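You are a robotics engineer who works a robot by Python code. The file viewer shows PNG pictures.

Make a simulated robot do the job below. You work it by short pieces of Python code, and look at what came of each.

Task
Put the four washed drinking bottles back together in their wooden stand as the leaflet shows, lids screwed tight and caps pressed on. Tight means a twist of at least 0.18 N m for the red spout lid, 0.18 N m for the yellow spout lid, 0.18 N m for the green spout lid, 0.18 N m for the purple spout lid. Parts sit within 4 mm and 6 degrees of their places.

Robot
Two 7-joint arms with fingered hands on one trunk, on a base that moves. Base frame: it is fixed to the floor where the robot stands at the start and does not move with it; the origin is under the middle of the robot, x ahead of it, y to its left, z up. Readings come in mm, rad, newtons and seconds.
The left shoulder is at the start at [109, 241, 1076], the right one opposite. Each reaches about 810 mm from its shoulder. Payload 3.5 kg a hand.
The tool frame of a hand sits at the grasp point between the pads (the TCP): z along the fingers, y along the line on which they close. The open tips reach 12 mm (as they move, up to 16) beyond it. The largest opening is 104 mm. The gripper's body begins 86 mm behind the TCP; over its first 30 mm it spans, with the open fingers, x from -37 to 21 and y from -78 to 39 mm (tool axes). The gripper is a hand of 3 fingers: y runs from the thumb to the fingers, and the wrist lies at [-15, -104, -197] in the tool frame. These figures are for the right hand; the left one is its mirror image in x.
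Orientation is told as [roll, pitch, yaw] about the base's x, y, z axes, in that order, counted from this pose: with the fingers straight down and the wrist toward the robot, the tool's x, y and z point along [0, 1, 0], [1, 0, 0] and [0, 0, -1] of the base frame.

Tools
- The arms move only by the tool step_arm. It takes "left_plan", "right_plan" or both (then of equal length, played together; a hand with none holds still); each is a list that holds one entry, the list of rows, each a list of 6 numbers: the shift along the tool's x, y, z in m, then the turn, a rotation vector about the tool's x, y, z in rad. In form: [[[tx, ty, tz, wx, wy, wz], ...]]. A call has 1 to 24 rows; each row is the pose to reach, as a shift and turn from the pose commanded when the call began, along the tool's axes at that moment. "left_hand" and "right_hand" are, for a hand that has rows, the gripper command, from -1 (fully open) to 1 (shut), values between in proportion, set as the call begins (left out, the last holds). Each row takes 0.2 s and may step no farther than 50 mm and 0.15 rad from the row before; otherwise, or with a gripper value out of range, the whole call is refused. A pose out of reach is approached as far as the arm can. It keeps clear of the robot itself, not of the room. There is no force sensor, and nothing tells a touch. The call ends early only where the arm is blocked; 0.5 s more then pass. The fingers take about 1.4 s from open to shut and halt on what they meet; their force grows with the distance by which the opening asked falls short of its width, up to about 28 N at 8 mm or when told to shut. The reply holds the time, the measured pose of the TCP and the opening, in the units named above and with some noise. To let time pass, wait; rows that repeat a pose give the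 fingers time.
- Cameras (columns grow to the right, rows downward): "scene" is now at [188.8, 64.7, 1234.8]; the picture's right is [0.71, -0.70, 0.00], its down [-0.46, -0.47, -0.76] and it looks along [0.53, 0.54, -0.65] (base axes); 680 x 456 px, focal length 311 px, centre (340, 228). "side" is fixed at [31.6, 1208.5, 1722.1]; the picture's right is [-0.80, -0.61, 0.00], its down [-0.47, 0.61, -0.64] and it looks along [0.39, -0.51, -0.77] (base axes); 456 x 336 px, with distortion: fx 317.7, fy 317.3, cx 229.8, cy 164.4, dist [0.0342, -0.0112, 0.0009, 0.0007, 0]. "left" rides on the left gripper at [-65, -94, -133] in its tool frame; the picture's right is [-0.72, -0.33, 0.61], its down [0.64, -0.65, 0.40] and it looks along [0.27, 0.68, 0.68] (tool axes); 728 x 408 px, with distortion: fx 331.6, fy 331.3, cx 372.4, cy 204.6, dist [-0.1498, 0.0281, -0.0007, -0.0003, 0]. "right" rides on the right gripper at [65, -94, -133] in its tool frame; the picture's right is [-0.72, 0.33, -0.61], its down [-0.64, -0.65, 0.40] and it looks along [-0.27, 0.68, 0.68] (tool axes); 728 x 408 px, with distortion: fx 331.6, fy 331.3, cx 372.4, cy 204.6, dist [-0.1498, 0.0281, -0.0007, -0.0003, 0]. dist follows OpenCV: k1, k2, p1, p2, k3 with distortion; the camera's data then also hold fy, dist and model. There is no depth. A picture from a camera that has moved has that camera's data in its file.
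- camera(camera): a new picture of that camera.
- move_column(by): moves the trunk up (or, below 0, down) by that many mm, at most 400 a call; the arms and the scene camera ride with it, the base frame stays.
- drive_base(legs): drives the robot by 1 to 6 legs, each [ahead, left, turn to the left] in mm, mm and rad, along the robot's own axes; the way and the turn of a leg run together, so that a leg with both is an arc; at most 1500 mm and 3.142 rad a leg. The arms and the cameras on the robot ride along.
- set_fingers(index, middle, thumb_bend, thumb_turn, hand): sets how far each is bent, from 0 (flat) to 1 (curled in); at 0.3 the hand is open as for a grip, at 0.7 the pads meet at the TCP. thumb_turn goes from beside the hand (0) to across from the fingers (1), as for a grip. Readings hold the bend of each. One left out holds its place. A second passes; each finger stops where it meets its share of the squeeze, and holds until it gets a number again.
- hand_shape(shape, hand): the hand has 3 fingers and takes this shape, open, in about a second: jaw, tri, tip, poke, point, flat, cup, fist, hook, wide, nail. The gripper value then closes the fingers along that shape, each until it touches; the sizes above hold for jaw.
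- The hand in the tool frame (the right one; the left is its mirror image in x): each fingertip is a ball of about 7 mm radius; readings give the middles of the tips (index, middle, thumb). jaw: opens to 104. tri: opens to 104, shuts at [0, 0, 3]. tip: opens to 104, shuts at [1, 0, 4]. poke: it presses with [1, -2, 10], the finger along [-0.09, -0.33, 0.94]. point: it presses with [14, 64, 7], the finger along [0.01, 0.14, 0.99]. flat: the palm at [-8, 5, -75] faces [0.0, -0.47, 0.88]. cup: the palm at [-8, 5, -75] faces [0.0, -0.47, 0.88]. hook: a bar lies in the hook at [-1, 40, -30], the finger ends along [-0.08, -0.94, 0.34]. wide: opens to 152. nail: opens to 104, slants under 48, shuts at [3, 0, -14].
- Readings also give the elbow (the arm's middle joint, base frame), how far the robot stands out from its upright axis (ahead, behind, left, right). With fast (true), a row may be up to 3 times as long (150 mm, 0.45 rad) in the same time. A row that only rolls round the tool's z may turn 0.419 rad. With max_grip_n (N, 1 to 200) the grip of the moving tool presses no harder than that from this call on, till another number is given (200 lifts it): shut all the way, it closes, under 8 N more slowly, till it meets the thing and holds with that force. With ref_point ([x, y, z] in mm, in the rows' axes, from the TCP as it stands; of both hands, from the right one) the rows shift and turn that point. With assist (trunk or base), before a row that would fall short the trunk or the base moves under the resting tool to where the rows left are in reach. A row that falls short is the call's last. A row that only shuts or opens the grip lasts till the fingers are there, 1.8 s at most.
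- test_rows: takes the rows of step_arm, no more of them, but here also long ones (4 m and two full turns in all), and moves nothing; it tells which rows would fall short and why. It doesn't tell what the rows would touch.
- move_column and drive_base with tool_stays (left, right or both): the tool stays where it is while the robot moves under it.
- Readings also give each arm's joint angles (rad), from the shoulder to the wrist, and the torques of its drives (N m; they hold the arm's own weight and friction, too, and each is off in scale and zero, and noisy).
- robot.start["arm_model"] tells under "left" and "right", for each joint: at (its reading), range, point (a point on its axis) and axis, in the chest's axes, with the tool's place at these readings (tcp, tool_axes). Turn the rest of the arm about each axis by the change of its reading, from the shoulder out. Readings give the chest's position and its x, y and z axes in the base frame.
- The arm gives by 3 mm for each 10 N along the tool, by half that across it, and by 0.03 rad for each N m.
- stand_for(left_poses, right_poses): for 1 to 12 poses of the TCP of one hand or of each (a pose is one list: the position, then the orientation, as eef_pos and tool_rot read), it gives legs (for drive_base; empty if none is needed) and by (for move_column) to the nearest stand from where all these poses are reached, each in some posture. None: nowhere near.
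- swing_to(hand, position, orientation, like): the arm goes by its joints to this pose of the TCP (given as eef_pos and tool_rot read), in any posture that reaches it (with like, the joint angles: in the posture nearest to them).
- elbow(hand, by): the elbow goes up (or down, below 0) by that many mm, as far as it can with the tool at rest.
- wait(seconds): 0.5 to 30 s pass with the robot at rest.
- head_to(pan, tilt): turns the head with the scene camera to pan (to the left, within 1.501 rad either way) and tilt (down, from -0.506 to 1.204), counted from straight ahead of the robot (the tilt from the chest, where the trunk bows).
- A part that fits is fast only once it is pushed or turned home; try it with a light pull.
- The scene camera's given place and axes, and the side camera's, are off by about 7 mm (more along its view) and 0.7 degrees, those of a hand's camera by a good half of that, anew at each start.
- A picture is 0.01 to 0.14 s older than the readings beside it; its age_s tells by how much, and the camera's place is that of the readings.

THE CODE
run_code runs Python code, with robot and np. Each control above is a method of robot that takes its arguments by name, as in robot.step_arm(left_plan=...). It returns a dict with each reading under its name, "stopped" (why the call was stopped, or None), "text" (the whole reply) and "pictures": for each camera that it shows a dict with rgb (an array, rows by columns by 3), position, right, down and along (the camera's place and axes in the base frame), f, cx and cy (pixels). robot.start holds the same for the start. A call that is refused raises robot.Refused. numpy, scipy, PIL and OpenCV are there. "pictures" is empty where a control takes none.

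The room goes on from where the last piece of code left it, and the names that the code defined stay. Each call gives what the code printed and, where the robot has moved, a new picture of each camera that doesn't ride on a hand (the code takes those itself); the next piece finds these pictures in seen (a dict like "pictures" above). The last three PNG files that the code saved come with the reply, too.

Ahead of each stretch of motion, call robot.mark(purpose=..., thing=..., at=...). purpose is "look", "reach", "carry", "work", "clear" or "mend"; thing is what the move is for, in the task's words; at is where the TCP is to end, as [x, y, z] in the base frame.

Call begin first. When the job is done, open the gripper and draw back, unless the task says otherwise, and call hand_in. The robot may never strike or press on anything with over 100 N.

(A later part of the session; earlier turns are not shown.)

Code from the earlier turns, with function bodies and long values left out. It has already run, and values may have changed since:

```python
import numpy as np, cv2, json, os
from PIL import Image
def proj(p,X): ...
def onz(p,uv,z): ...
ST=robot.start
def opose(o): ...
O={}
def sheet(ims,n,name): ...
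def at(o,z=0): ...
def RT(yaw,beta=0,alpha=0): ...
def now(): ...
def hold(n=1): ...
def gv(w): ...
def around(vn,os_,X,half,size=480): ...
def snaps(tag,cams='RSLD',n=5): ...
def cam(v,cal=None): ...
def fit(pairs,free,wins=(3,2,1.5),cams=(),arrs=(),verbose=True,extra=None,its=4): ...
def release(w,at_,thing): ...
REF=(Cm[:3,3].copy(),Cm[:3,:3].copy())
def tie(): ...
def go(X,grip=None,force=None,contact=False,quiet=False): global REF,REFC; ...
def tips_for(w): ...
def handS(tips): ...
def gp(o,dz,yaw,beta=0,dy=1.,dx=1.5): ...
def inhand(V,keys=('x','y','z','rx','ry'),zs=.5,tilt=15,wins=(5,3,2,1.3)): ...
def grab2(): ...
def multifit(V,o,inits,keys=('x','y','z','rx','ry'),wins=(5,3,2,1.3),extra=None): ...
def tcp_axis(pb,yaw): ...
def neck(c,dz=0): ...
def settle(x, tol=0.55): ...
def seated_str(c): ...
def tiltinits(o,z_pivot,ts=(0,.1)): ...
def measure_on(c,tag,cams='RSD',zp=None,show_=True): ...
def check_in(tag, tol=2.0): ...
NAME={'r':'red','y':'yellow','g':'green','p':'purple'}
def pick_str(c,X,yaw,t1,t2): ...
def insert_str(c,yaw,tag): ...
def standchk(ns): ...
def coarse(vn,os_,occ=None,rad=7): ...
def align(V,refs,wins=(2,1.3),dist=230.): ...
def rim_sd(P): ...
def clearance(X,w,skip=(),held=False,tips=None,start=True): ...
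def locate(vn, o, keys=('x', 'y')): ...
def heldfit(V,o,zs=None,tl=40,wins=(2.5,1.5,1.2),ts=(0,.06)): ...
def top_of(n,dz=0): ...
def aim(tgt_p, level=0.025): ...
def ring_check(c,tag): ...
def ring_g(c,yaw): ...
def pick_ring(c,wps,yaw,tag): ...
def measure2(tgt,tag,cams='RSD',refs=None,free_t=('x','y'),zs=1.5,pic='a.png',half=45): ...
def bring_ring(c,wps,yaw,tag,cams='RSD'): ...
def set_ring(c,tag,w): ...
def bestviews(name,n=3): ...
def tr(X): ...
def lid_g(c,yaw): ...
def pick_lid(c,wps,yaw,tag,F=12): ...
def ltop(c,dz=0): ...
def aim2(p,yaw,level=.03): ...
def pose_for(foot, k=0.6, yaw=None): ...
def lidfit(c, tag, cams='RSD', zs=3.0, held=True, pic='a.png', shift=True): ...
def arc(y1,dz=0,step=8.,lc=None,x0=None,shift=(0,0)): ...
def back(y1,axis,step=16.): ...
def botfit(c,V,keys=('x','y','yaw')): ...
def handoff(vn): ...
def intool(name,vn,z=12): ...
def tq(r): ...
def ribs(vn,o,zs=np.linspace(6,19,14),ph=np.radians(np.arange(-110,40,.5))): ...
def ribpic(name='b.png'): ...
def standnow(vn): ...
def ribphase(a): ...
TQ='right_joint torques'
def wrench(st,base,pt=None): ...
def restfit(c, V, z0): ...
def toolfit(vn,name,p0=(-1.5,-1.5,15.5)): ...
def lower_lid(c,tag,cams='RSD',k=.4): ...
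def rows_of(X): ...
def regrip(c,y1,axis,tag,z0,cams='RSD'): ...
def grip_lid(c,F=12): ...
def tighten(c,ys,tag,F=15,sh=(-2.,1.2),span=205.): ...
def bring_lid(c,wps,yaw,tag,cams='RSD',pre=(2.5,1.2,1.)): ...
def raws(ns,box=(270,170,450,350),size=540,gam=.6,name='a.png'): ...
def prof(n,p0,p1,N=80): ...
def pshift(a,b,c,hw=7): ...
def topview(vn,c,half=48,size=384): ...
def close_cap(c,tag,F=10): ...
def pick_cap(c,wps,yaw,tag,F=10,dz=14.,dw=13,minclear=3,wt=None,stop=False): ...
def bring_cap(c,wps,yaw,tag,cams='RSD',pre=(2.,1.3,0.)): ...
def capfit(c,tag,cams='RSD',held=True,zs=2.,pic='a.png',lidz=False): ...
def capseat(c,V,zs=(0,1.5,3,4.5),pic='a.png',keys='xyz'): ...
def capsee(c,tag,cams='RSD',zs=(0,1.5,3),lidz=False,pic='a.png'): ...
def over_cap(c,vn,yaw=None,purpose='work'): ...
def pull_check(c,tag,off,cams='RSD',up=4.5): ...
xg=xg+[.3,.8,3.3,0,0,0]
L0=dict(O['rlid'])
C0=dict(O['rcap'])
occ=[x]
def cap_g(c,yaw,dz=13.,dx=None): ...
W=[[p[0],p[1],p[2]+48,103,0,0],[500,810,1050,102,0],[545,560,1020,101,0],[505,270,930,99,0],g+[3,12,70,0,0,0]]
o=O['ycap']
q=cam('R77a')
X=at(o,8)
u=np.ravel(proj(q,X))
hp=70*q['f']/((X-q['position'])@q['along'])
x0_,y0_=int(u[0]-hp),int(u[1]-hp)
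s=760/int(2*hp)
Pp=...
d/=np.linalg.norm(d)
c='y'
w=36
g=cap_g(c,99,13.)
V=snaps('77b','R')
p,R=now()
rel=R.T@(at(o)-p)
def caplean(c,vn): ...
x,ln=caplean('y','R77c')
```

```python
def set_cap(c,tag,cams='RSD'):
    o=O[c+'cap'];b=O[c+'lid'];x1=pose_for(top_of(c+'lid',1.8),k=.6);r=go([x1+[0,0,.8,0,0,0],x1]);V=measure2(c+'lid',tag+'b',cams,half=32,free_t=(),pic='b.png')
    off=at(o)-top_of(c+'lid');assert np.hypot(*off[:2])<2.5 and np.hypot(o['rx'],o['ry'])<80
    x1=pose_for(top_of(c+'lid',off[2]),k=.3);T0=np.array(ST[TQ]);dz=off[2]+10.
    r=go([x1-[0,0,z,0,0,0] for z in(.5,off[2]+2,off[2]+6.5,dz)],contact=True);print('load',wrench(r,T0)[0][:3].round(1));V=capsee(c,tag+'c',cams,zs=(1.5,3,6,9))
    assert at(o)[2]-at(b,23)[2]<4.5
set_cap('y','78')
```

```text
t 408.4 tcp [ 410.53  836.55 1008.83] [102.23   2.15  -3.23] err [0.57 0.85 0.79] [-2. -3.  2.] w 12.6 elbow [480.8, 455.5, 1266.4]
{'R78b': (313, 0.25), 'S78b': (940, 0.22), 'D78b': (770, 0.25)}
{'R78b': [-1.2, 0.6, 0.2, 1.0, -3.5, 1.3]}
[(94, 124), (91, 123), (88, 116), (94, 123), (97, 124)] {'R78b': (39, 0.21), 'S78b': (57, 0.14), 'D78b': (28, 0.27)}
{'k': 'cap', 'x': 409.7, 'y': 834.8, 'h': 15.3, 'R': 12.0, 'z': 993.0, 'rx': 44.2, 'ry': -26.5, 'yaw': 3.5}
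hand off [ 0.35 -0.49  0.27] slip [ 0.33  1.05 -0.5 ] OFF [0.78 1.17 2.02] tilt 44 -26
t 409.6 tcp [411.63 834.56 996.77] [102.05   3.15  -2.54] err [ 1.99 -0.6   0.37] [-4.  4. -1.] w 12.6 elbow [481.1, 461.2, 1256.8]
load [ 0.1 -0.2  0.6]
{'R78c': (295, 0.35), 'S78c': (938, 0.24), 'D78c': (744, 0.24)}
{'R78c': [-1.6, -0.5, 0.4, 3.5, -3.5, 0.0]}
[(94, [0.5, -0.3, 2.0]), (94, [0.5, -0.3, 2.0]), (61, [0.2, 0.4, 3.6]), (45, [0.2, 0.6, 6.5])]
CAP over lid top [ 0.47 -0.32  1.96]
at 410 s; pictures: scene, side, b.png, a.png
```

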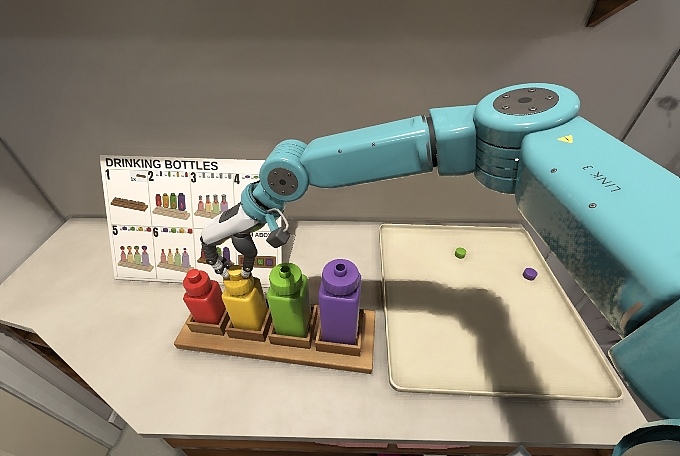

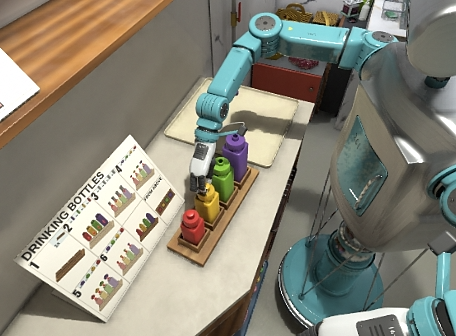

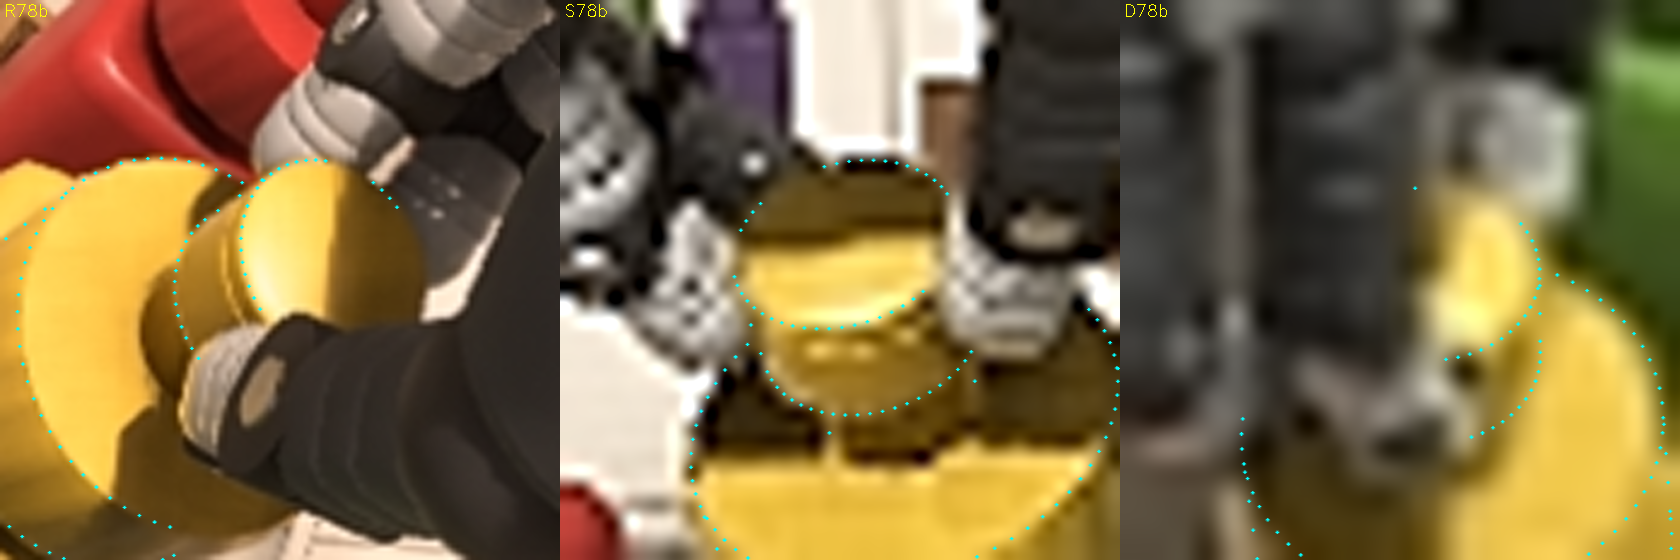

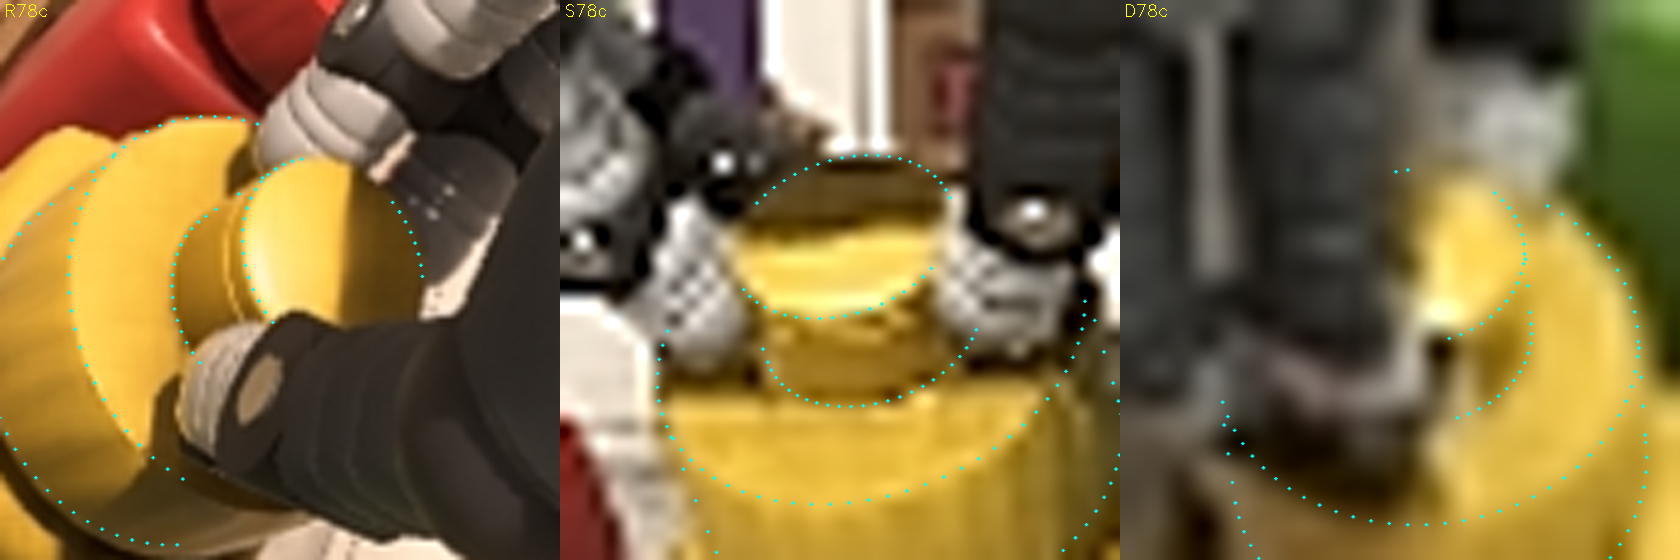

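```python
def press_cap(c,tag,cams='RSD',depth=9.5):
    o=O[c+'cap'];b=O[c+'lid'];r=release(2*o['R']+11,REF[0]+[0,0,20],NAME[c]+' cap');V=capsee(c,tag+'a',cams,zs=(1,2,3),lidz=(0,),pic=None);g0=at(o)[2]-at(b,23)[2];assert g0<3.2
    x0=hold()[0];yaw=x0[3];off=handoff(V[0])[0]-now()[0];off=.5*(off+np.array([-1.,-.6,0]));tp=top_of(c+'cap');tp[:2]=.5*(tp[:2]+at(b)[:2])
    xp=np.r_[tp-off-RT(yaw)@np.array([-.8,0,11.]),yaw,0,0]
    robot.mark(purpose='work',thing=NAME[c]+' cap',at=xp[:3].round().tolist())
    xa=x0.copy();xa[2]+=11;xa[3:]=.5*(x0[3:]+xp[3:]);r=go([xa,xp+[0,0,8,0,0,0]],contact=True);T0=np.array(r[TQ])
    r=go([xp+[0,0,z,0,0,0] for z in(8.3,8,7,4.5,1,-3,-6.5,-depth)],grip=1,force=26,contact=True);print('press',wrench(r,T0)[0][:3].round(1),r['right_fingertips'])
    V=capsee(c,tag+'b',cams,zs=(0,1,2),lidz=(0,));print('gap',round(g0,1),'->',round(at(o)[2]-at(b,23)[2],1));return off
OFFH=press_cap('y','79')
```

```text
t 411.0 tcp [411.58 834.58 997.1 ] [102.05   3.13  -2.54] err [ 1.94 -0.58  0.7 ] [-4.  3. -1.] w 35.4 elbow [481.4, 458.8, 1258.1]
{'R79a': (236, 0.29), 'S79a': (827, 0.22), 'D79a': (635, 0.23)}
{'R79a': [-2.2, -0.4, -0.5, 3.7, -1.1, -0.4]}
[(121, -0.8)]
LID moved [ 0.03  0.35 -0.75]
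[(149, [0.9, -0.2, 2.0]), (150, [0.9, -0.2, 2.0]), (152, [1.0, -0.2, 2.0])]
CAP over lid top [ 0.99 -0.17  1.98]
t 411.8 tcp [ 409.93  834.55 1015.24] [102.15  -0.09   0.06] err [-0.28  0.05  0.47] [-0. -2.  1.] w 35.4 elbow [478.9, 465.0, 1278.4]
t 415.1 tcp [ 410.74  836.14 1007.38] [102.1   -0.11  -0.61] err [ 0.32  1.65 10.  ] [11.  0.  0.] w 0.2 elbow [478.7, 466.4, 1272.1]
press [  1.1   1.2 -13.8] [[6.2, 2.1, 3.6], [-8.1, -0.1, 2.9], [-0.2, -2.9, 1.2]]
{'R79b': (261, 0.21), 'S79b': (826, 0.21), 'D79b': (640, 0.22)}
{'R79b': [-0.6, 0.3, 0.2, 1.9, -1.7, 1.1]}
[(142, 0.6)]
LID moved [-0.04 -0.09  0.6 ]
[(91, [0.5, 0.3, 0.6]), (92, [0.5, 0.3, 0.6]), (86, [0.5, 0.3, 0.7])]
CAP over lid top [0.54 0.3  0.61]
gap 2.0 -> 0.6
at 415 s; pictures: scene, side, a.png
```

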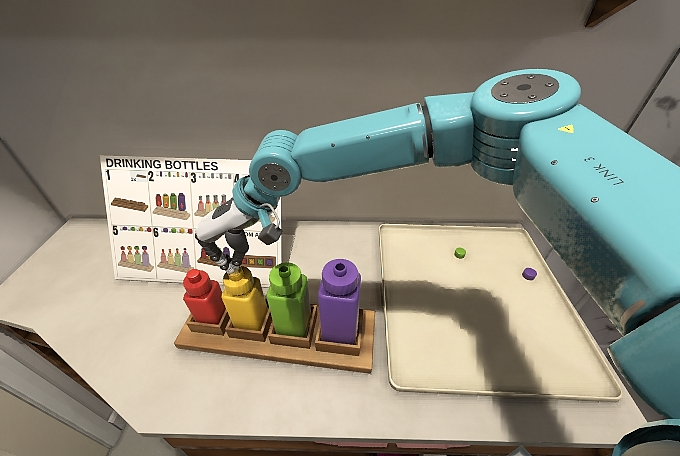

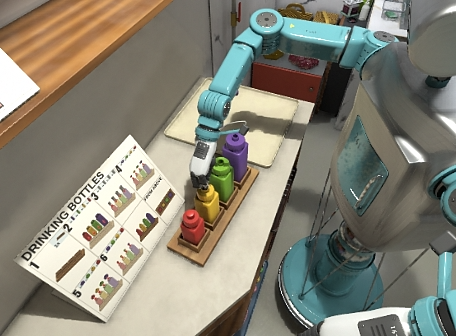

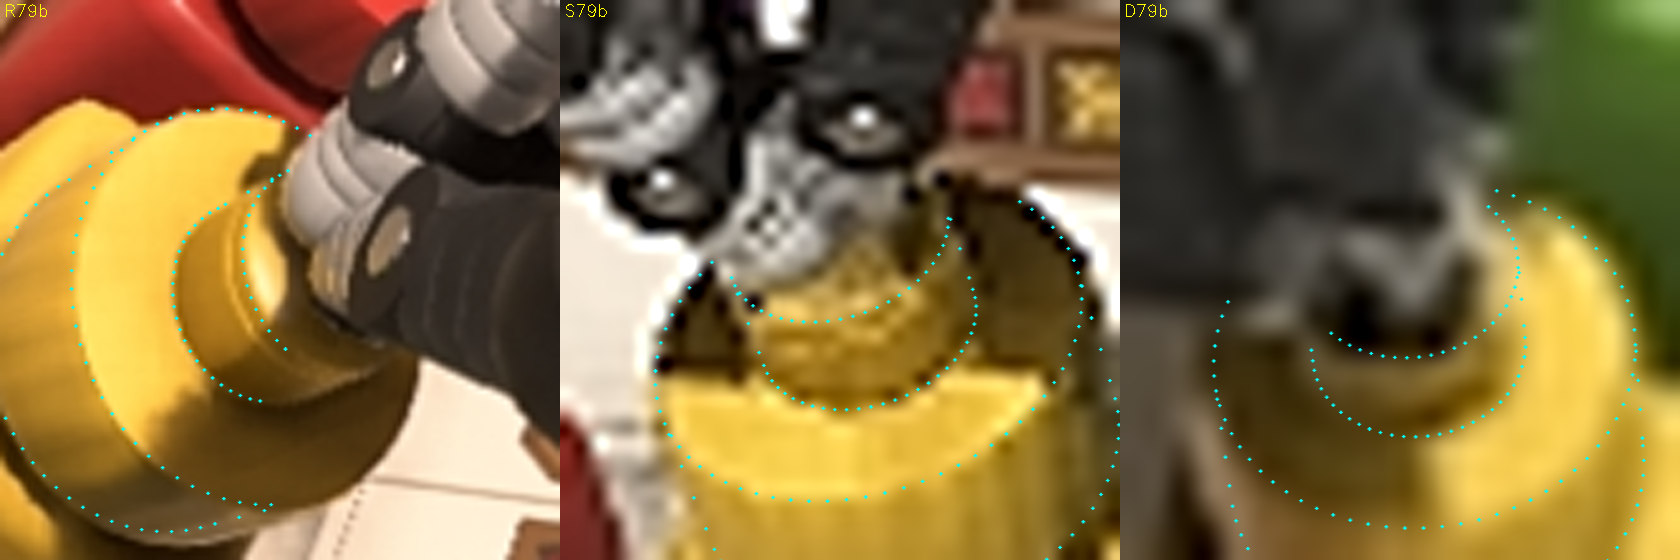

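```python
def pull_check(c,tag,off,cams='RSD',up=4.):
    o=O[c+'cap'];b=O[c+'lid'];x0=hold()[0];yaw=x0[3];top=now()[0][2];w=2*o['R']+12
    xg=np.r_[at(b,23+16.)-off-RT(yaw)@np.array([-2.,0,0]),yaw,0,0];xa=x0.copy();xa[2]=top+2;xb=xg.copy();xb[2]=top+5
    robot.mark(purpose='work',thing=NAME[c]+' cap',at=xg[:3].round().tolist())
    r=go([xa,xb,xb-[0,0,1.5,0,0,0],.5*(xb+xg),xg],grip=gv(w),contact=True);V=capsee(c,tag+'a',cams,zs=(0,1,2),lidz=(0,),pic=None);p,R=handoff(V[0]);rel=R.T@(at(o)-p);print('cap in tool',rel)
    assert abs(rel[0]+2)<3.5 and abs(rel[1])<4 and 13.2<rel[2]<17.5;L0=dict(b);C0=dict(o);gap0=at(o)[2]-at(b,23)[2]
    r=go(hold(),grip=1,force=10,contact=True);T0=np.array(r[TQ]);print(r['right_fingertips']);assert r['right_grip_width']<2*o['R']-2
    r=go([xg+[0,0,z,0,0,0] for z in(up*.55,up)],contact=True);print(wrench(r,T0)[0][:3].round(1),r['right_fingertips'])
    V2=capsee(c,tag+'b',cams,zs=(0,2,4),lidz=(0,1.5,3,4.5,6));rise=at(b)[2]-L0['z'];gap=at(o)[2]-at(b,23)[2];print('PULL: bottle rose',round(rise,1),'gap',round(gap0,1),'->',round(gap,1))
    vs=[V[1],V2[1]];u=np.ravel(proj(cam(vs[0]),at(L0,10))).round().astype(int);hw=35;raws(vs,box=(u[0]-hw,u[1]-hw,u[0]+hw,u[1]+hw),name='b.png')
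    return xg,L0,C0,rise,gap
PC=pull_check('y','80',OFFH)
```

```text
t 416.5 tcp [409.08 833.45 995.57] [102.13   0.03   0.08] err [ 0.36 -0.77  0.4 ] [-1.  0.  1.] w 36.8 elbow [479.4, 470.1, 1269.6]
{'R80a': (238, 0.24), 'S80a': (816, 0.21), 'D80a': (614, 0.23)}
{'R80a': [-0.6, 0.6, -0.1, 2.4, 0.9, 0.8]}
[(115, -0.5)]
LID moved [ 0.11 -0.18 -0.55]
[(145, [0.8, -0.0, 1.0]), (145, [0.8, -0.0, 1.0]), (146, [0.8, -0.0, 1.0])]
CAP over lid top [ 0.77 -0.02  1.04]
cap in tool [-1.02  0.39 15.9 ]
t 417.8 tcp [408.98 833.5  995.71] [102.15   0.01   0.06] err [ 0.26 -0.72  0.54] [-1. -0.  1.] w 18.3 elbow [479.4, 470.1, 1269.6]
[[5.0, 14.8, 4.6], [-11.1, 13.9, 3.6], [-0.1, -19.9, 2.8]]
t 418.5 tcp [409.17 833.13 998.86] [102.15  -0.03   0.06] err [ 0.5  -1.12 -0.33] [-1. -1.  1.] w 17.4 elbow [480.0, 468.8, 1272.7]
[-0.2 -0.7  2.4] [[6.3, 14.4, 3.5], [-11.1, 14.9, 3.8], [-0.3, -19.1, 3.3]]
{'R80b': (251, 0.22), 'S80b': (818, 0.22), 'D80b': (621, 0.22)}
{'R80b': [-0.5, 0.5, -0.3, 2.5, 0.4, 1.0]}
[(76, 0.7), (101, 3.7), (105, 3.9), (104, 4.0), (105, 4.3)]
LID moved [ 0.53 -1.22  3.94]
[(93, [0.8, -0.3, 1.0]), (93, [0.8, -0.2, 1.0]), (87, [0.6, -0.1, 1.4])]
CAP over lid top [ 0.83 -0.24  1.01]
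PULL: bottle rose 3.9 gap 1.0 -> 1.0
at 419 s; pictures: scene, side, a.png, b.png
```

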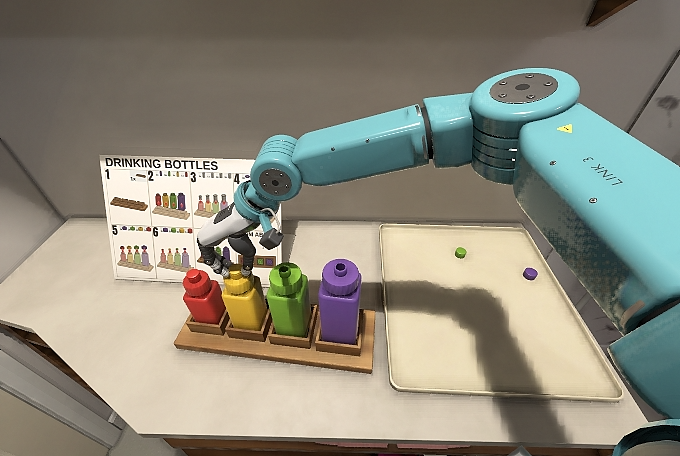

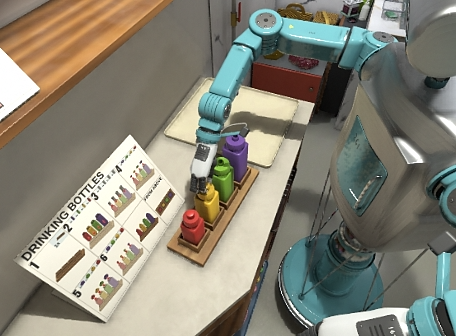

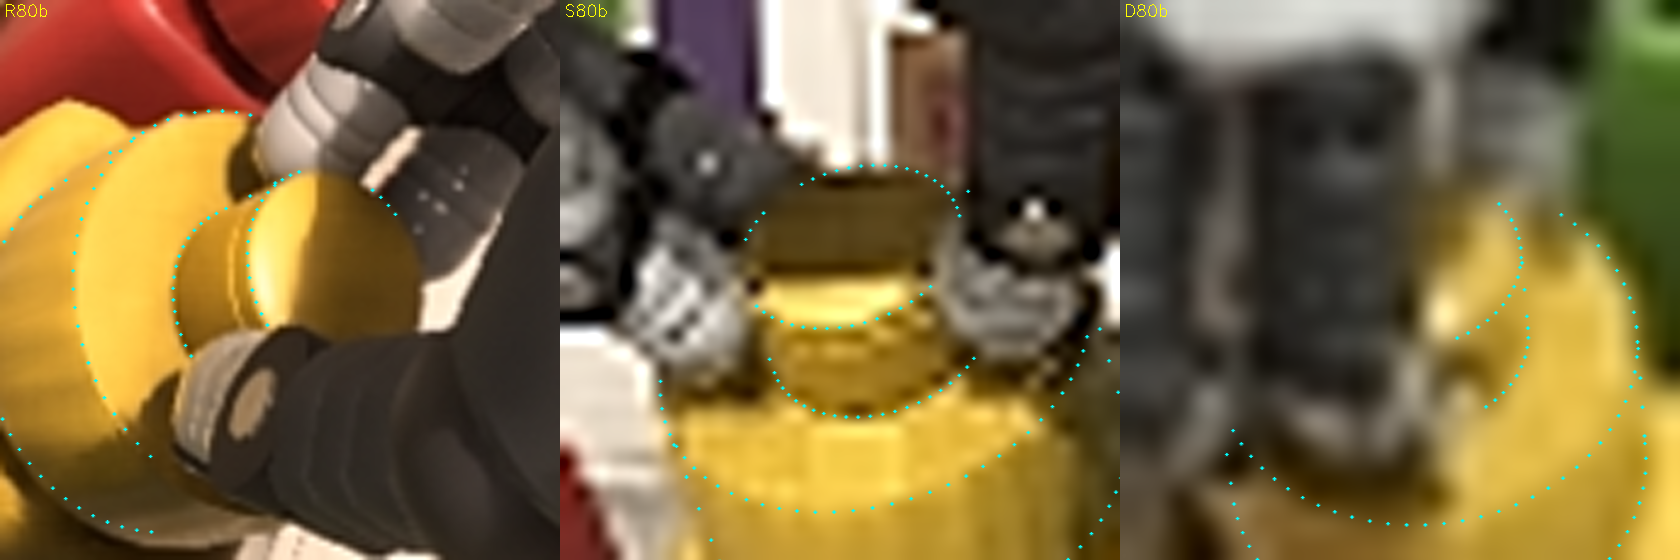

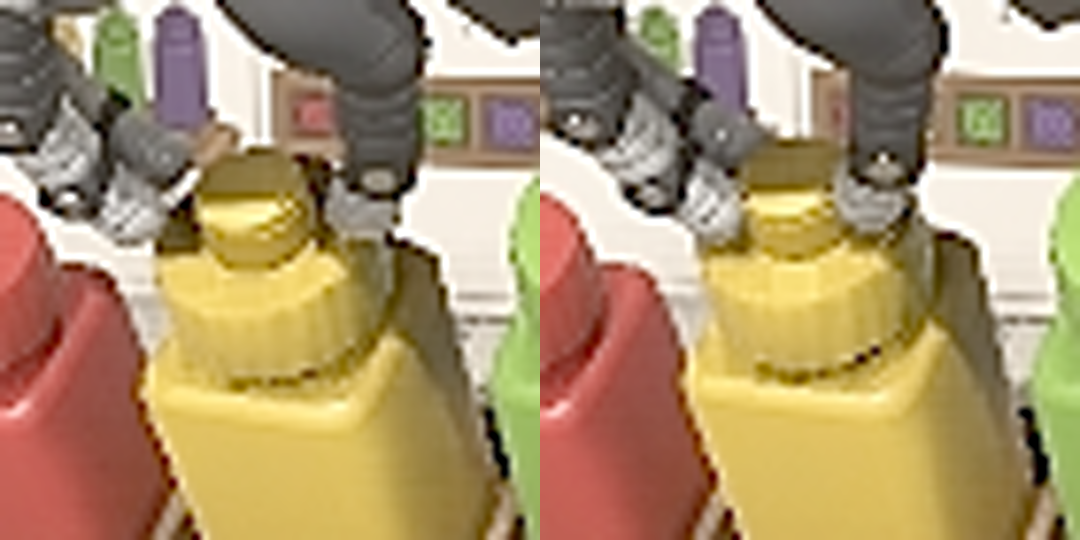

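```python
xg,L0,C0=PC[:3]
Image.fromarray(np.vstack([np.hstack([topview(vn,c,half=50,size=500) for vn,c in row]) for row in([('R76e','r'),('L76e','r'),('R80a','r')],[('R80a','y'),('R64d','y'),('R63a','y')],[('R68d','g'),('R67a','g'),('R72d','p')])])).save('a.png')
for c,V in[('r',['R76e','S76e','D76e','L76e']),('r',['R80a','S80a','D80a']),('y',['R80a','S80a','D80a']),('y',['R80a','R64d','R79a']),('y',['R63a','R63b']),('g',['R68d','S68d','D68d']),('p',['R72d','S72d','D72d'])]: print(c,V,end=' ');botfit(c,V)
```

```text
r ['R76e', 'S76e', 'D76e', 'L76e'] bottle {'x': 394.54, 'y': 917.48, 'yaw': 10.41} moved {'x': -0.24, 'y': -1.73, 'yaw': 2.1}
r ['R80a', 'S80a', 'D80a'] bottle {'x': 394.35, 'y': 918.0, 'yaw': 8.57} moved {'x': -0.43, 'y': -1.21, 'yaw': 0.27}
y ['R80a', 'S80a', 'D80a'] bottle {'x': 409.06, 'y': 833.64, 'yaw': 5.88} moved {'x': -0.54, 'y': -1.16, 'yaw': -3.8}
y ['R80a', 'R64d', 'R79a'] bottle {'x': 409.76, 'y': 833.25, 'yaw': 8.49} moved {'x': 0.16, 'y': -1.55, 'yaw': -1.19}
y ['R63a', 'R63b'] bottle {'x': 410.6, 'y': 832.47, 'yaw': 9.24} moved {'x': 1.0, 'y': -2.33, 'yaw': -0.43}
g ['R68d', 'S68d', 'D68d'] bottle {'x': 423.99, 'y': 743.95, 'yaw': 2.08} moved {'x': -1.71, 'y': -0.95, 'yaw': -7.07}
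p ['R72d', 'S72d', 'D72d'] bottle {'x': 441.17, 'y': 650.09, 'yaw': 7.14} moved {'x': 0.57, 'y': -0.51, 'yaw': -0.54}
at 419 s; pictures: a.png
```

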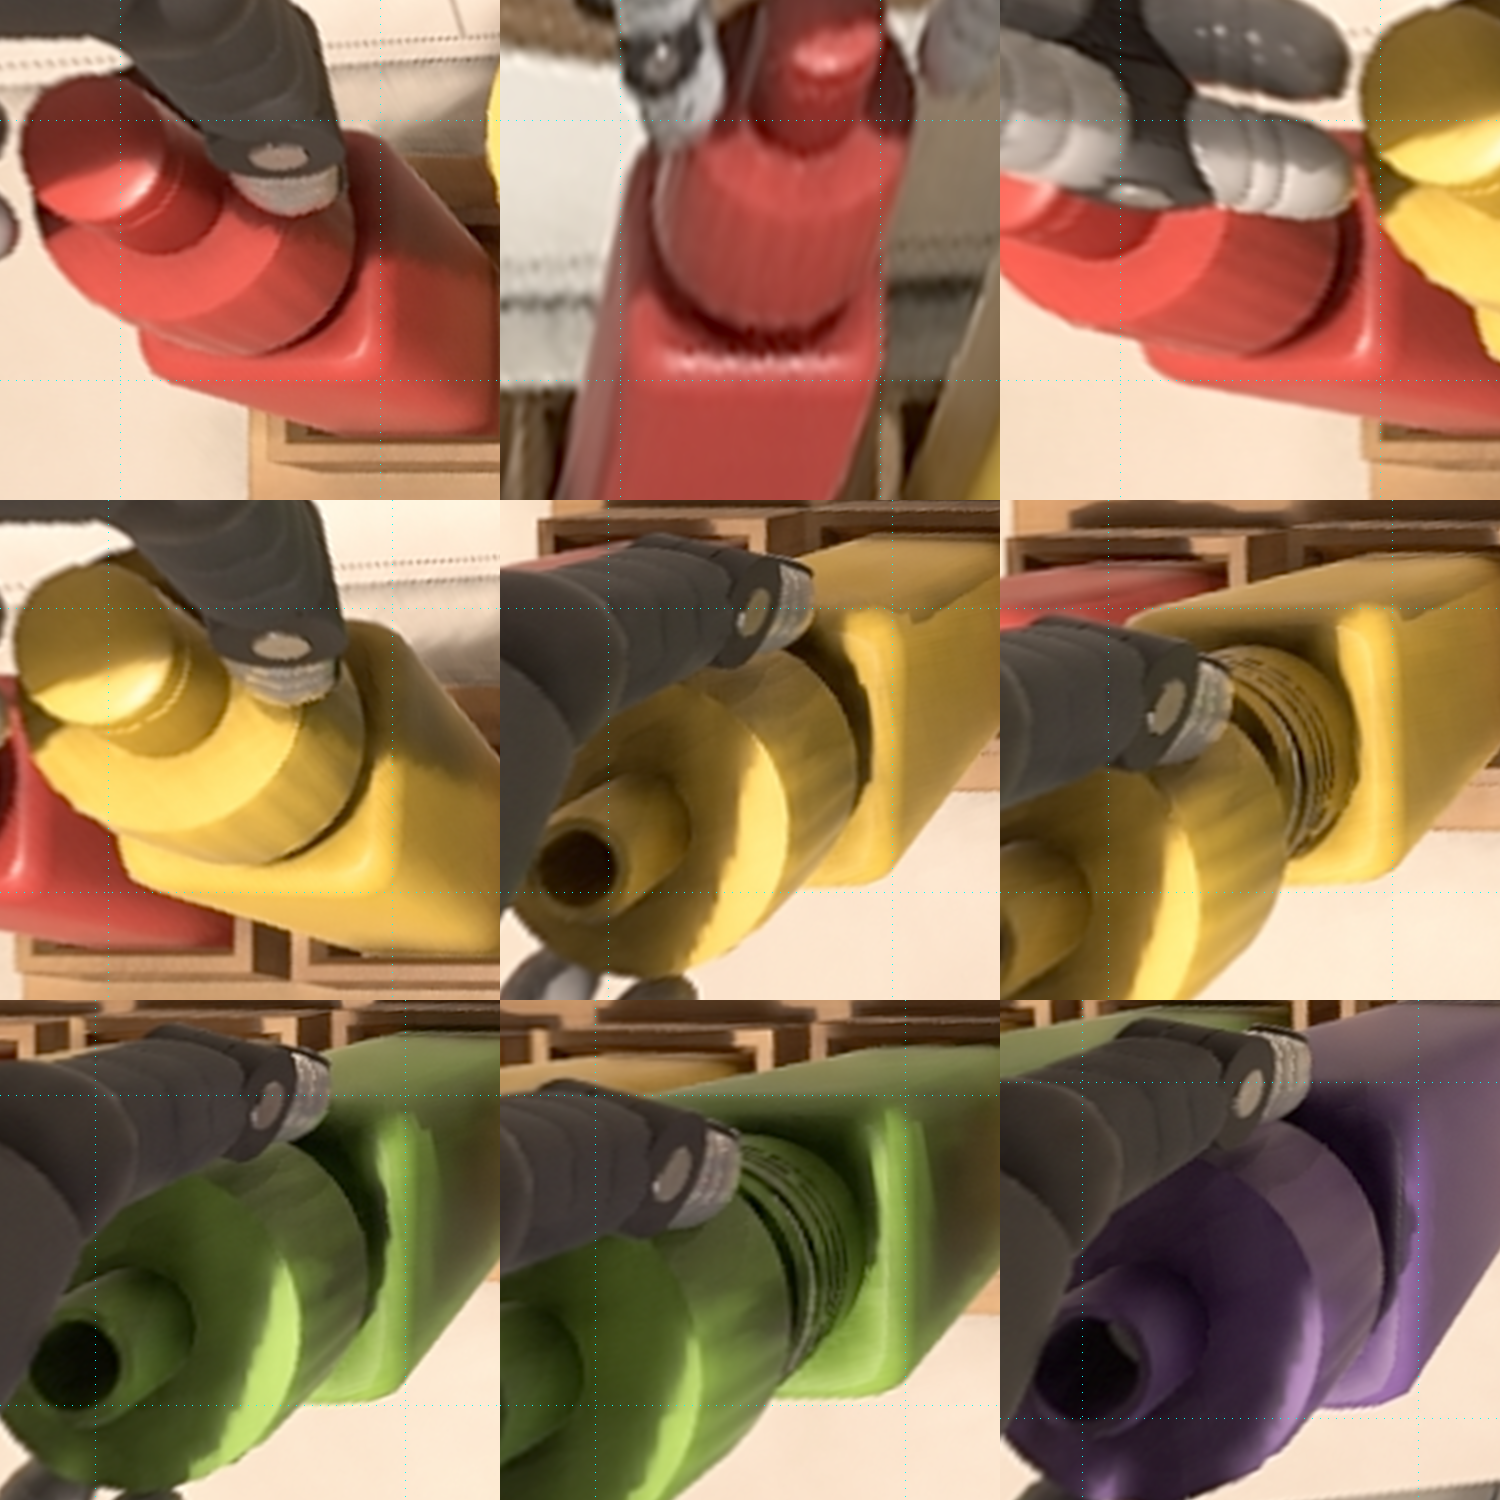

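```python
def set_down(c,PC,tag,dyaw=2.,cams='RSD'):
    xg,L0,C0=PC[:3];o=O[c+'cap'];b=O[c+'lid'];x0=hold()[0];lc=np.array([-1.5,-1.,0])
    X=arc(x0[3]+dyaw,xg[2]-.8-x0[2],step=dyaw/2+.01,lc=lc);robot.mark(purpose='work',thing=NAME[c]+' cap',at=X[-1][:3].round().tolist())
    r=go(X,contact=True);r=release(2*o['R']+13,REF[0]+[0,0,45],NAME[c]+' cap')
    b.update(L0);o.update(C0);V=capsee(c,tag,cams,zs=(0,1),lidz=(0,2),pic=None);assert abs(b['z']-L0['z'])<1.2
set_down('y',PC,'80c')
p=REF[0];g=cap_g('g',48)
W=[[p[0],p[1],p[2]+48,102,0,0],[510,750,1060,90,0],[660,560,1000,66,0],g+[-10,16,85,2,0,0]]
pick_cap('g',W,48,'81',dz=13.3,dw=13)
x,ln=caplean('g','R81c')
```

```text
t 419.7 tcp [409.27 832.89 995.72] [103.86  -0.14   0.09] err [ 0.59 -1.31  1.32] [-1. -3. -4.] w 17.4 elbow [477.0, 467.4, 1267.1]
t 421.5 tcp [409.71 832.69 995.24] [103.85  -0.15   0.09] err [ 1.02 -1.5   0.83] [-1. -3. -4.] w 35.9 elbow [477.0, 467.4, 1267.1]
{'R80c': (239, 0.22), 'S80c': (814, 0.22), 'D80c': (625, 0.21)}
{'R80c': [-1.0, 0.3, 0.2, 3.1, -1.0, 0.5]}
[(119, 0.3), (118, 0.3)]
LID moved [-0.9   0.43  0.26]
[(139, [0.7, 0.0, 0.8]), (138, [0.7, 0.0, 0.8])]
CAP over lid top [0.69 0.01 0.82]
17 rows; least margin 0.82 ok
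clear [('gcap', 10.0), ('glid', 24.6), ('gring', 36.5)]
clear [('wall', 66.3), ('pcap', 93.0), ('rim', 170.6)]
t 425.3 tcp [764.57 418.02 845.77] [48.03  0.19 -0.31] err [ 0.09 -0.23 -0.11] [5. 4. 3.] w 37.6 elbow [472.9, 254.5, 1182.5]
refined {'x': (763.3, 0.1), 'y': (416.1, -0.1)} {'R81a': (64, 0.14)}
   from [764.08 417.  ] free z [762.72 415.88 807.17]
t 426.2 tcp [763.45 417.   820.59] [47.96  0.03 -0.36] err [ 1.69 -0.22  1.02] [ 5. -4. -0.] w 37.6 elbow [473.7, 268.0, 1162.9]
refined {'x': (764.9, -0.1), 'y': (415.9, -0.3)} {'R81b': (55, 0.2)}
   from [763.26 416.05] free z [764.04 415.58 807.59]
cap in tool [-1.83  0.07 14.26]
t 427.5 tcp [763.4  416.98 820.82] [47.98 -0.   -0.36] err [ 1.64 -0.25  1.26] [ 5. -4. -0.] w 18.2 elbow [473.7, 268.0, 1162.9]
[[6.0, 13.1, 4.5], [-10.8, 15.7, 3.8], [0.3, -19.8, 2.7]]
t 428.6 tcp [762.04 415.77 850.12] [48.11  0.07 -0.24] err [ 0.27 -1.65  0.46] [ 4. -2.  2.] w 17.2 elbow [471.2, 251.9, 1186.3]
[[6.9, 12.8, 4.9], [-12.3, 15.6, 3.8], [-0.5, -19.0, 3.2]]
refined {'x': (763.9, -0.0), 'y': (412.5, -0.2)} {'R81c': (34, 0.17)}
[-3.62 -1.22 14.49] [-0.    0.01 -1.  ]
[(27, 35), (19, 36), (22, 35), (18, 27), (22, 34), (12, 23), (17, 32), (16, 25), (17, 33)] {'R81c': (35, 0.15)}
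{'k': 'cap', 'x': 763.8, 'y': 412.4, 'h': 15.3, 'R': 13.0, 'z': 835.6, 'rx': -5.1, 'ry': 10.7, 'yaw': 0.1}
  in tool [-3.56 -1.35 14.48] [-0.    0.02 -1.  ]
at 429 s; pictures: scene, side, b.png, a.png
```

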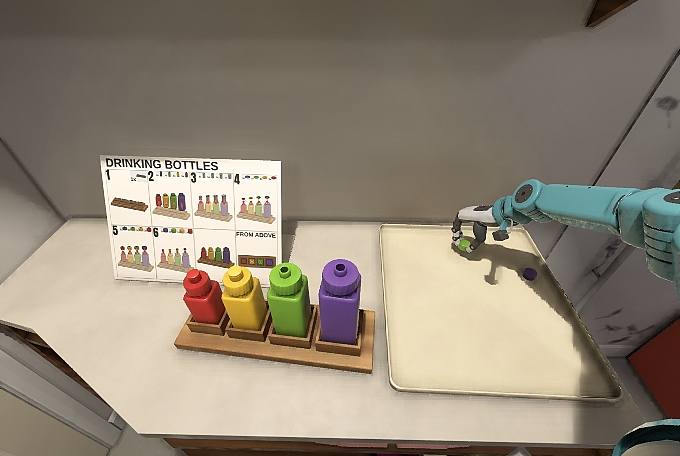

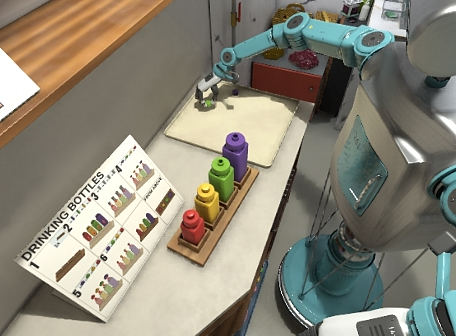

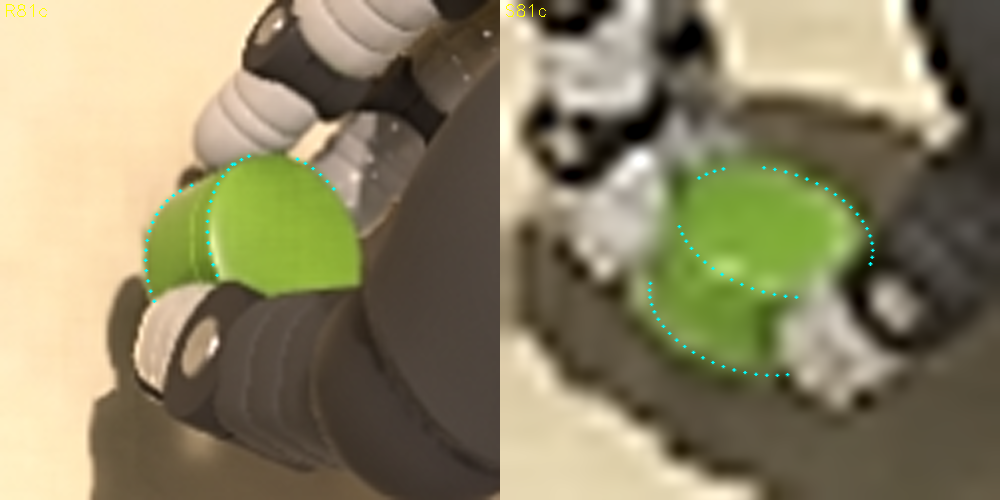

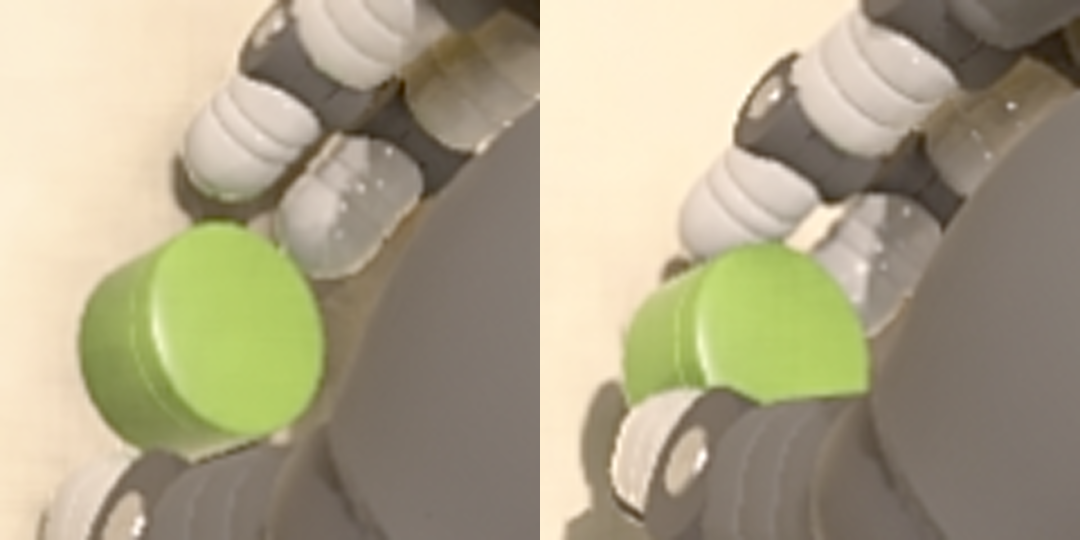

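```python
assert clearance([np.r_[at(O['glid'],23+13),98,0,0],np.r_[at(O['glid'],23+30),98,0,0]],40,start=False,skip=('glid','gcap','gring','gstr'))>4
bring_cap('g',[[752,430,915,52],[640,600,1040,76],[490,725,1085,95]],98,'82',cams='RSD',pre=(1.5,.3,1.))
assert np.hypot(O['gcap']['rx'],O['gcap']['ry'])<90 and np.linalg.norm((at(O['gcap'])-top_of('glid'))[:2])<5
set_cap('g','82')
```

```text
clear [('gbot', 12.4), ('plid', 14.8), ('pring', 16.9)]
hover [ 422.24  745.6  1033.77   98.      0.      0.  ]
15 rows; least margin 0.61 ok
clear [('glid', 7.9), ('plid', 20.3), ('pring', 22.5)]
t 432.0 tcp [ 420.11  744.58 1034.06] [98.21  0.28  0.02] err [-0.35 -0.64  1.16] [1. 1. 1.] w 16.8 elbow [497.2, 374.4, 1283.0]
{'R82a': (532, 0.3), 'S82a': (966, 0.21), 'D82a': (826, 0.22)}
{'R82a': [-0.4, 1.4, 0.3, 0.8, -2.3, -0.3]}
target moved [-0.6  -0.41  0.  ]
[(73, 97), (77, 102), (77, 102), (72, 99), (72, 96)] {'R82a': (31, 0.14), 'S82a': (52, 0.18), 'D82a': (19, 0.44)}
{'k': 'cap', 'x': 424.0, 'y': 743.6, 'h': 15.3, 'R': 13.0, 'z': 1017.9, 'rx': -14.4, 'ry': 25.1, 'yaw': 50.3}
hand off [ 0.34 -0.9  -1.13] slip [-0.19  0.6  -0.49] OFF [ 0.06 -0.61  6.65] tilt -14 25
t 432.6 tcp [ 419.66  744.34 1029.37] [98.15 -0.43 -0.1 ] err [-0.33 -1.02  0.79] [-4.  4. -0.] w 16.8 elbow [497.8, 372.9, 1278.5]
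{'R82b': (543, 0.3), 'S82b': (964, 0.22), 'D82b': (818, 0.24)}
{'R82b': [-0.4, 1.3, -0.0, 1.7, -0.6, 0.2]}
[(65, 98), (64, 97), (65, 96), (66, 95), (67, 100)] {'R82b': (30, 0.19), 'S82b': (53, 0.16), 'D82b': (17, 0.54)}
{'k': 'cap', 'x': 423.7, 'y': 743.5, 'h': 15.3, 'R': 13.0, 'z': 1013.8, 'rx': 8.0, 'ry': 14.5, 'yaw': 50.3}
hand off [0.06 0.16 0.4 ] slip [-0.05 -0.05  0.12] OFF [-0.18 -0.68  2.52] tilt 8 15
t 433.7 tcp [ 419.4   745.79 1016.07] [98.21 -0.94 -0.15] err [-0.59  0.24 -0.37] [ 0. -1.  1.] w 16.8 elbow [498.2, 375.1, 1274.3]
load [ 0.  -0.3  1.2]
{'R82c': (487, 0.25), 'S82c': (929, 0.21), 'D82c': (806, 0.23)}
{'R82c': [0.1, 1.0, 0.3, 0.5, -0.9, 0.5]}
[(70, [-0.3, 0.0, 2.7]), (73, [-0.3, 0.0, 2.8]), (37, [-0.3, 0.3, 4.7]), (35, [-0.2, 0.3, 7.1])]
CAP over lid top [-0.32  0.02  2.82]
at 434 s; pictures: scene, side, b.png, a.png
```

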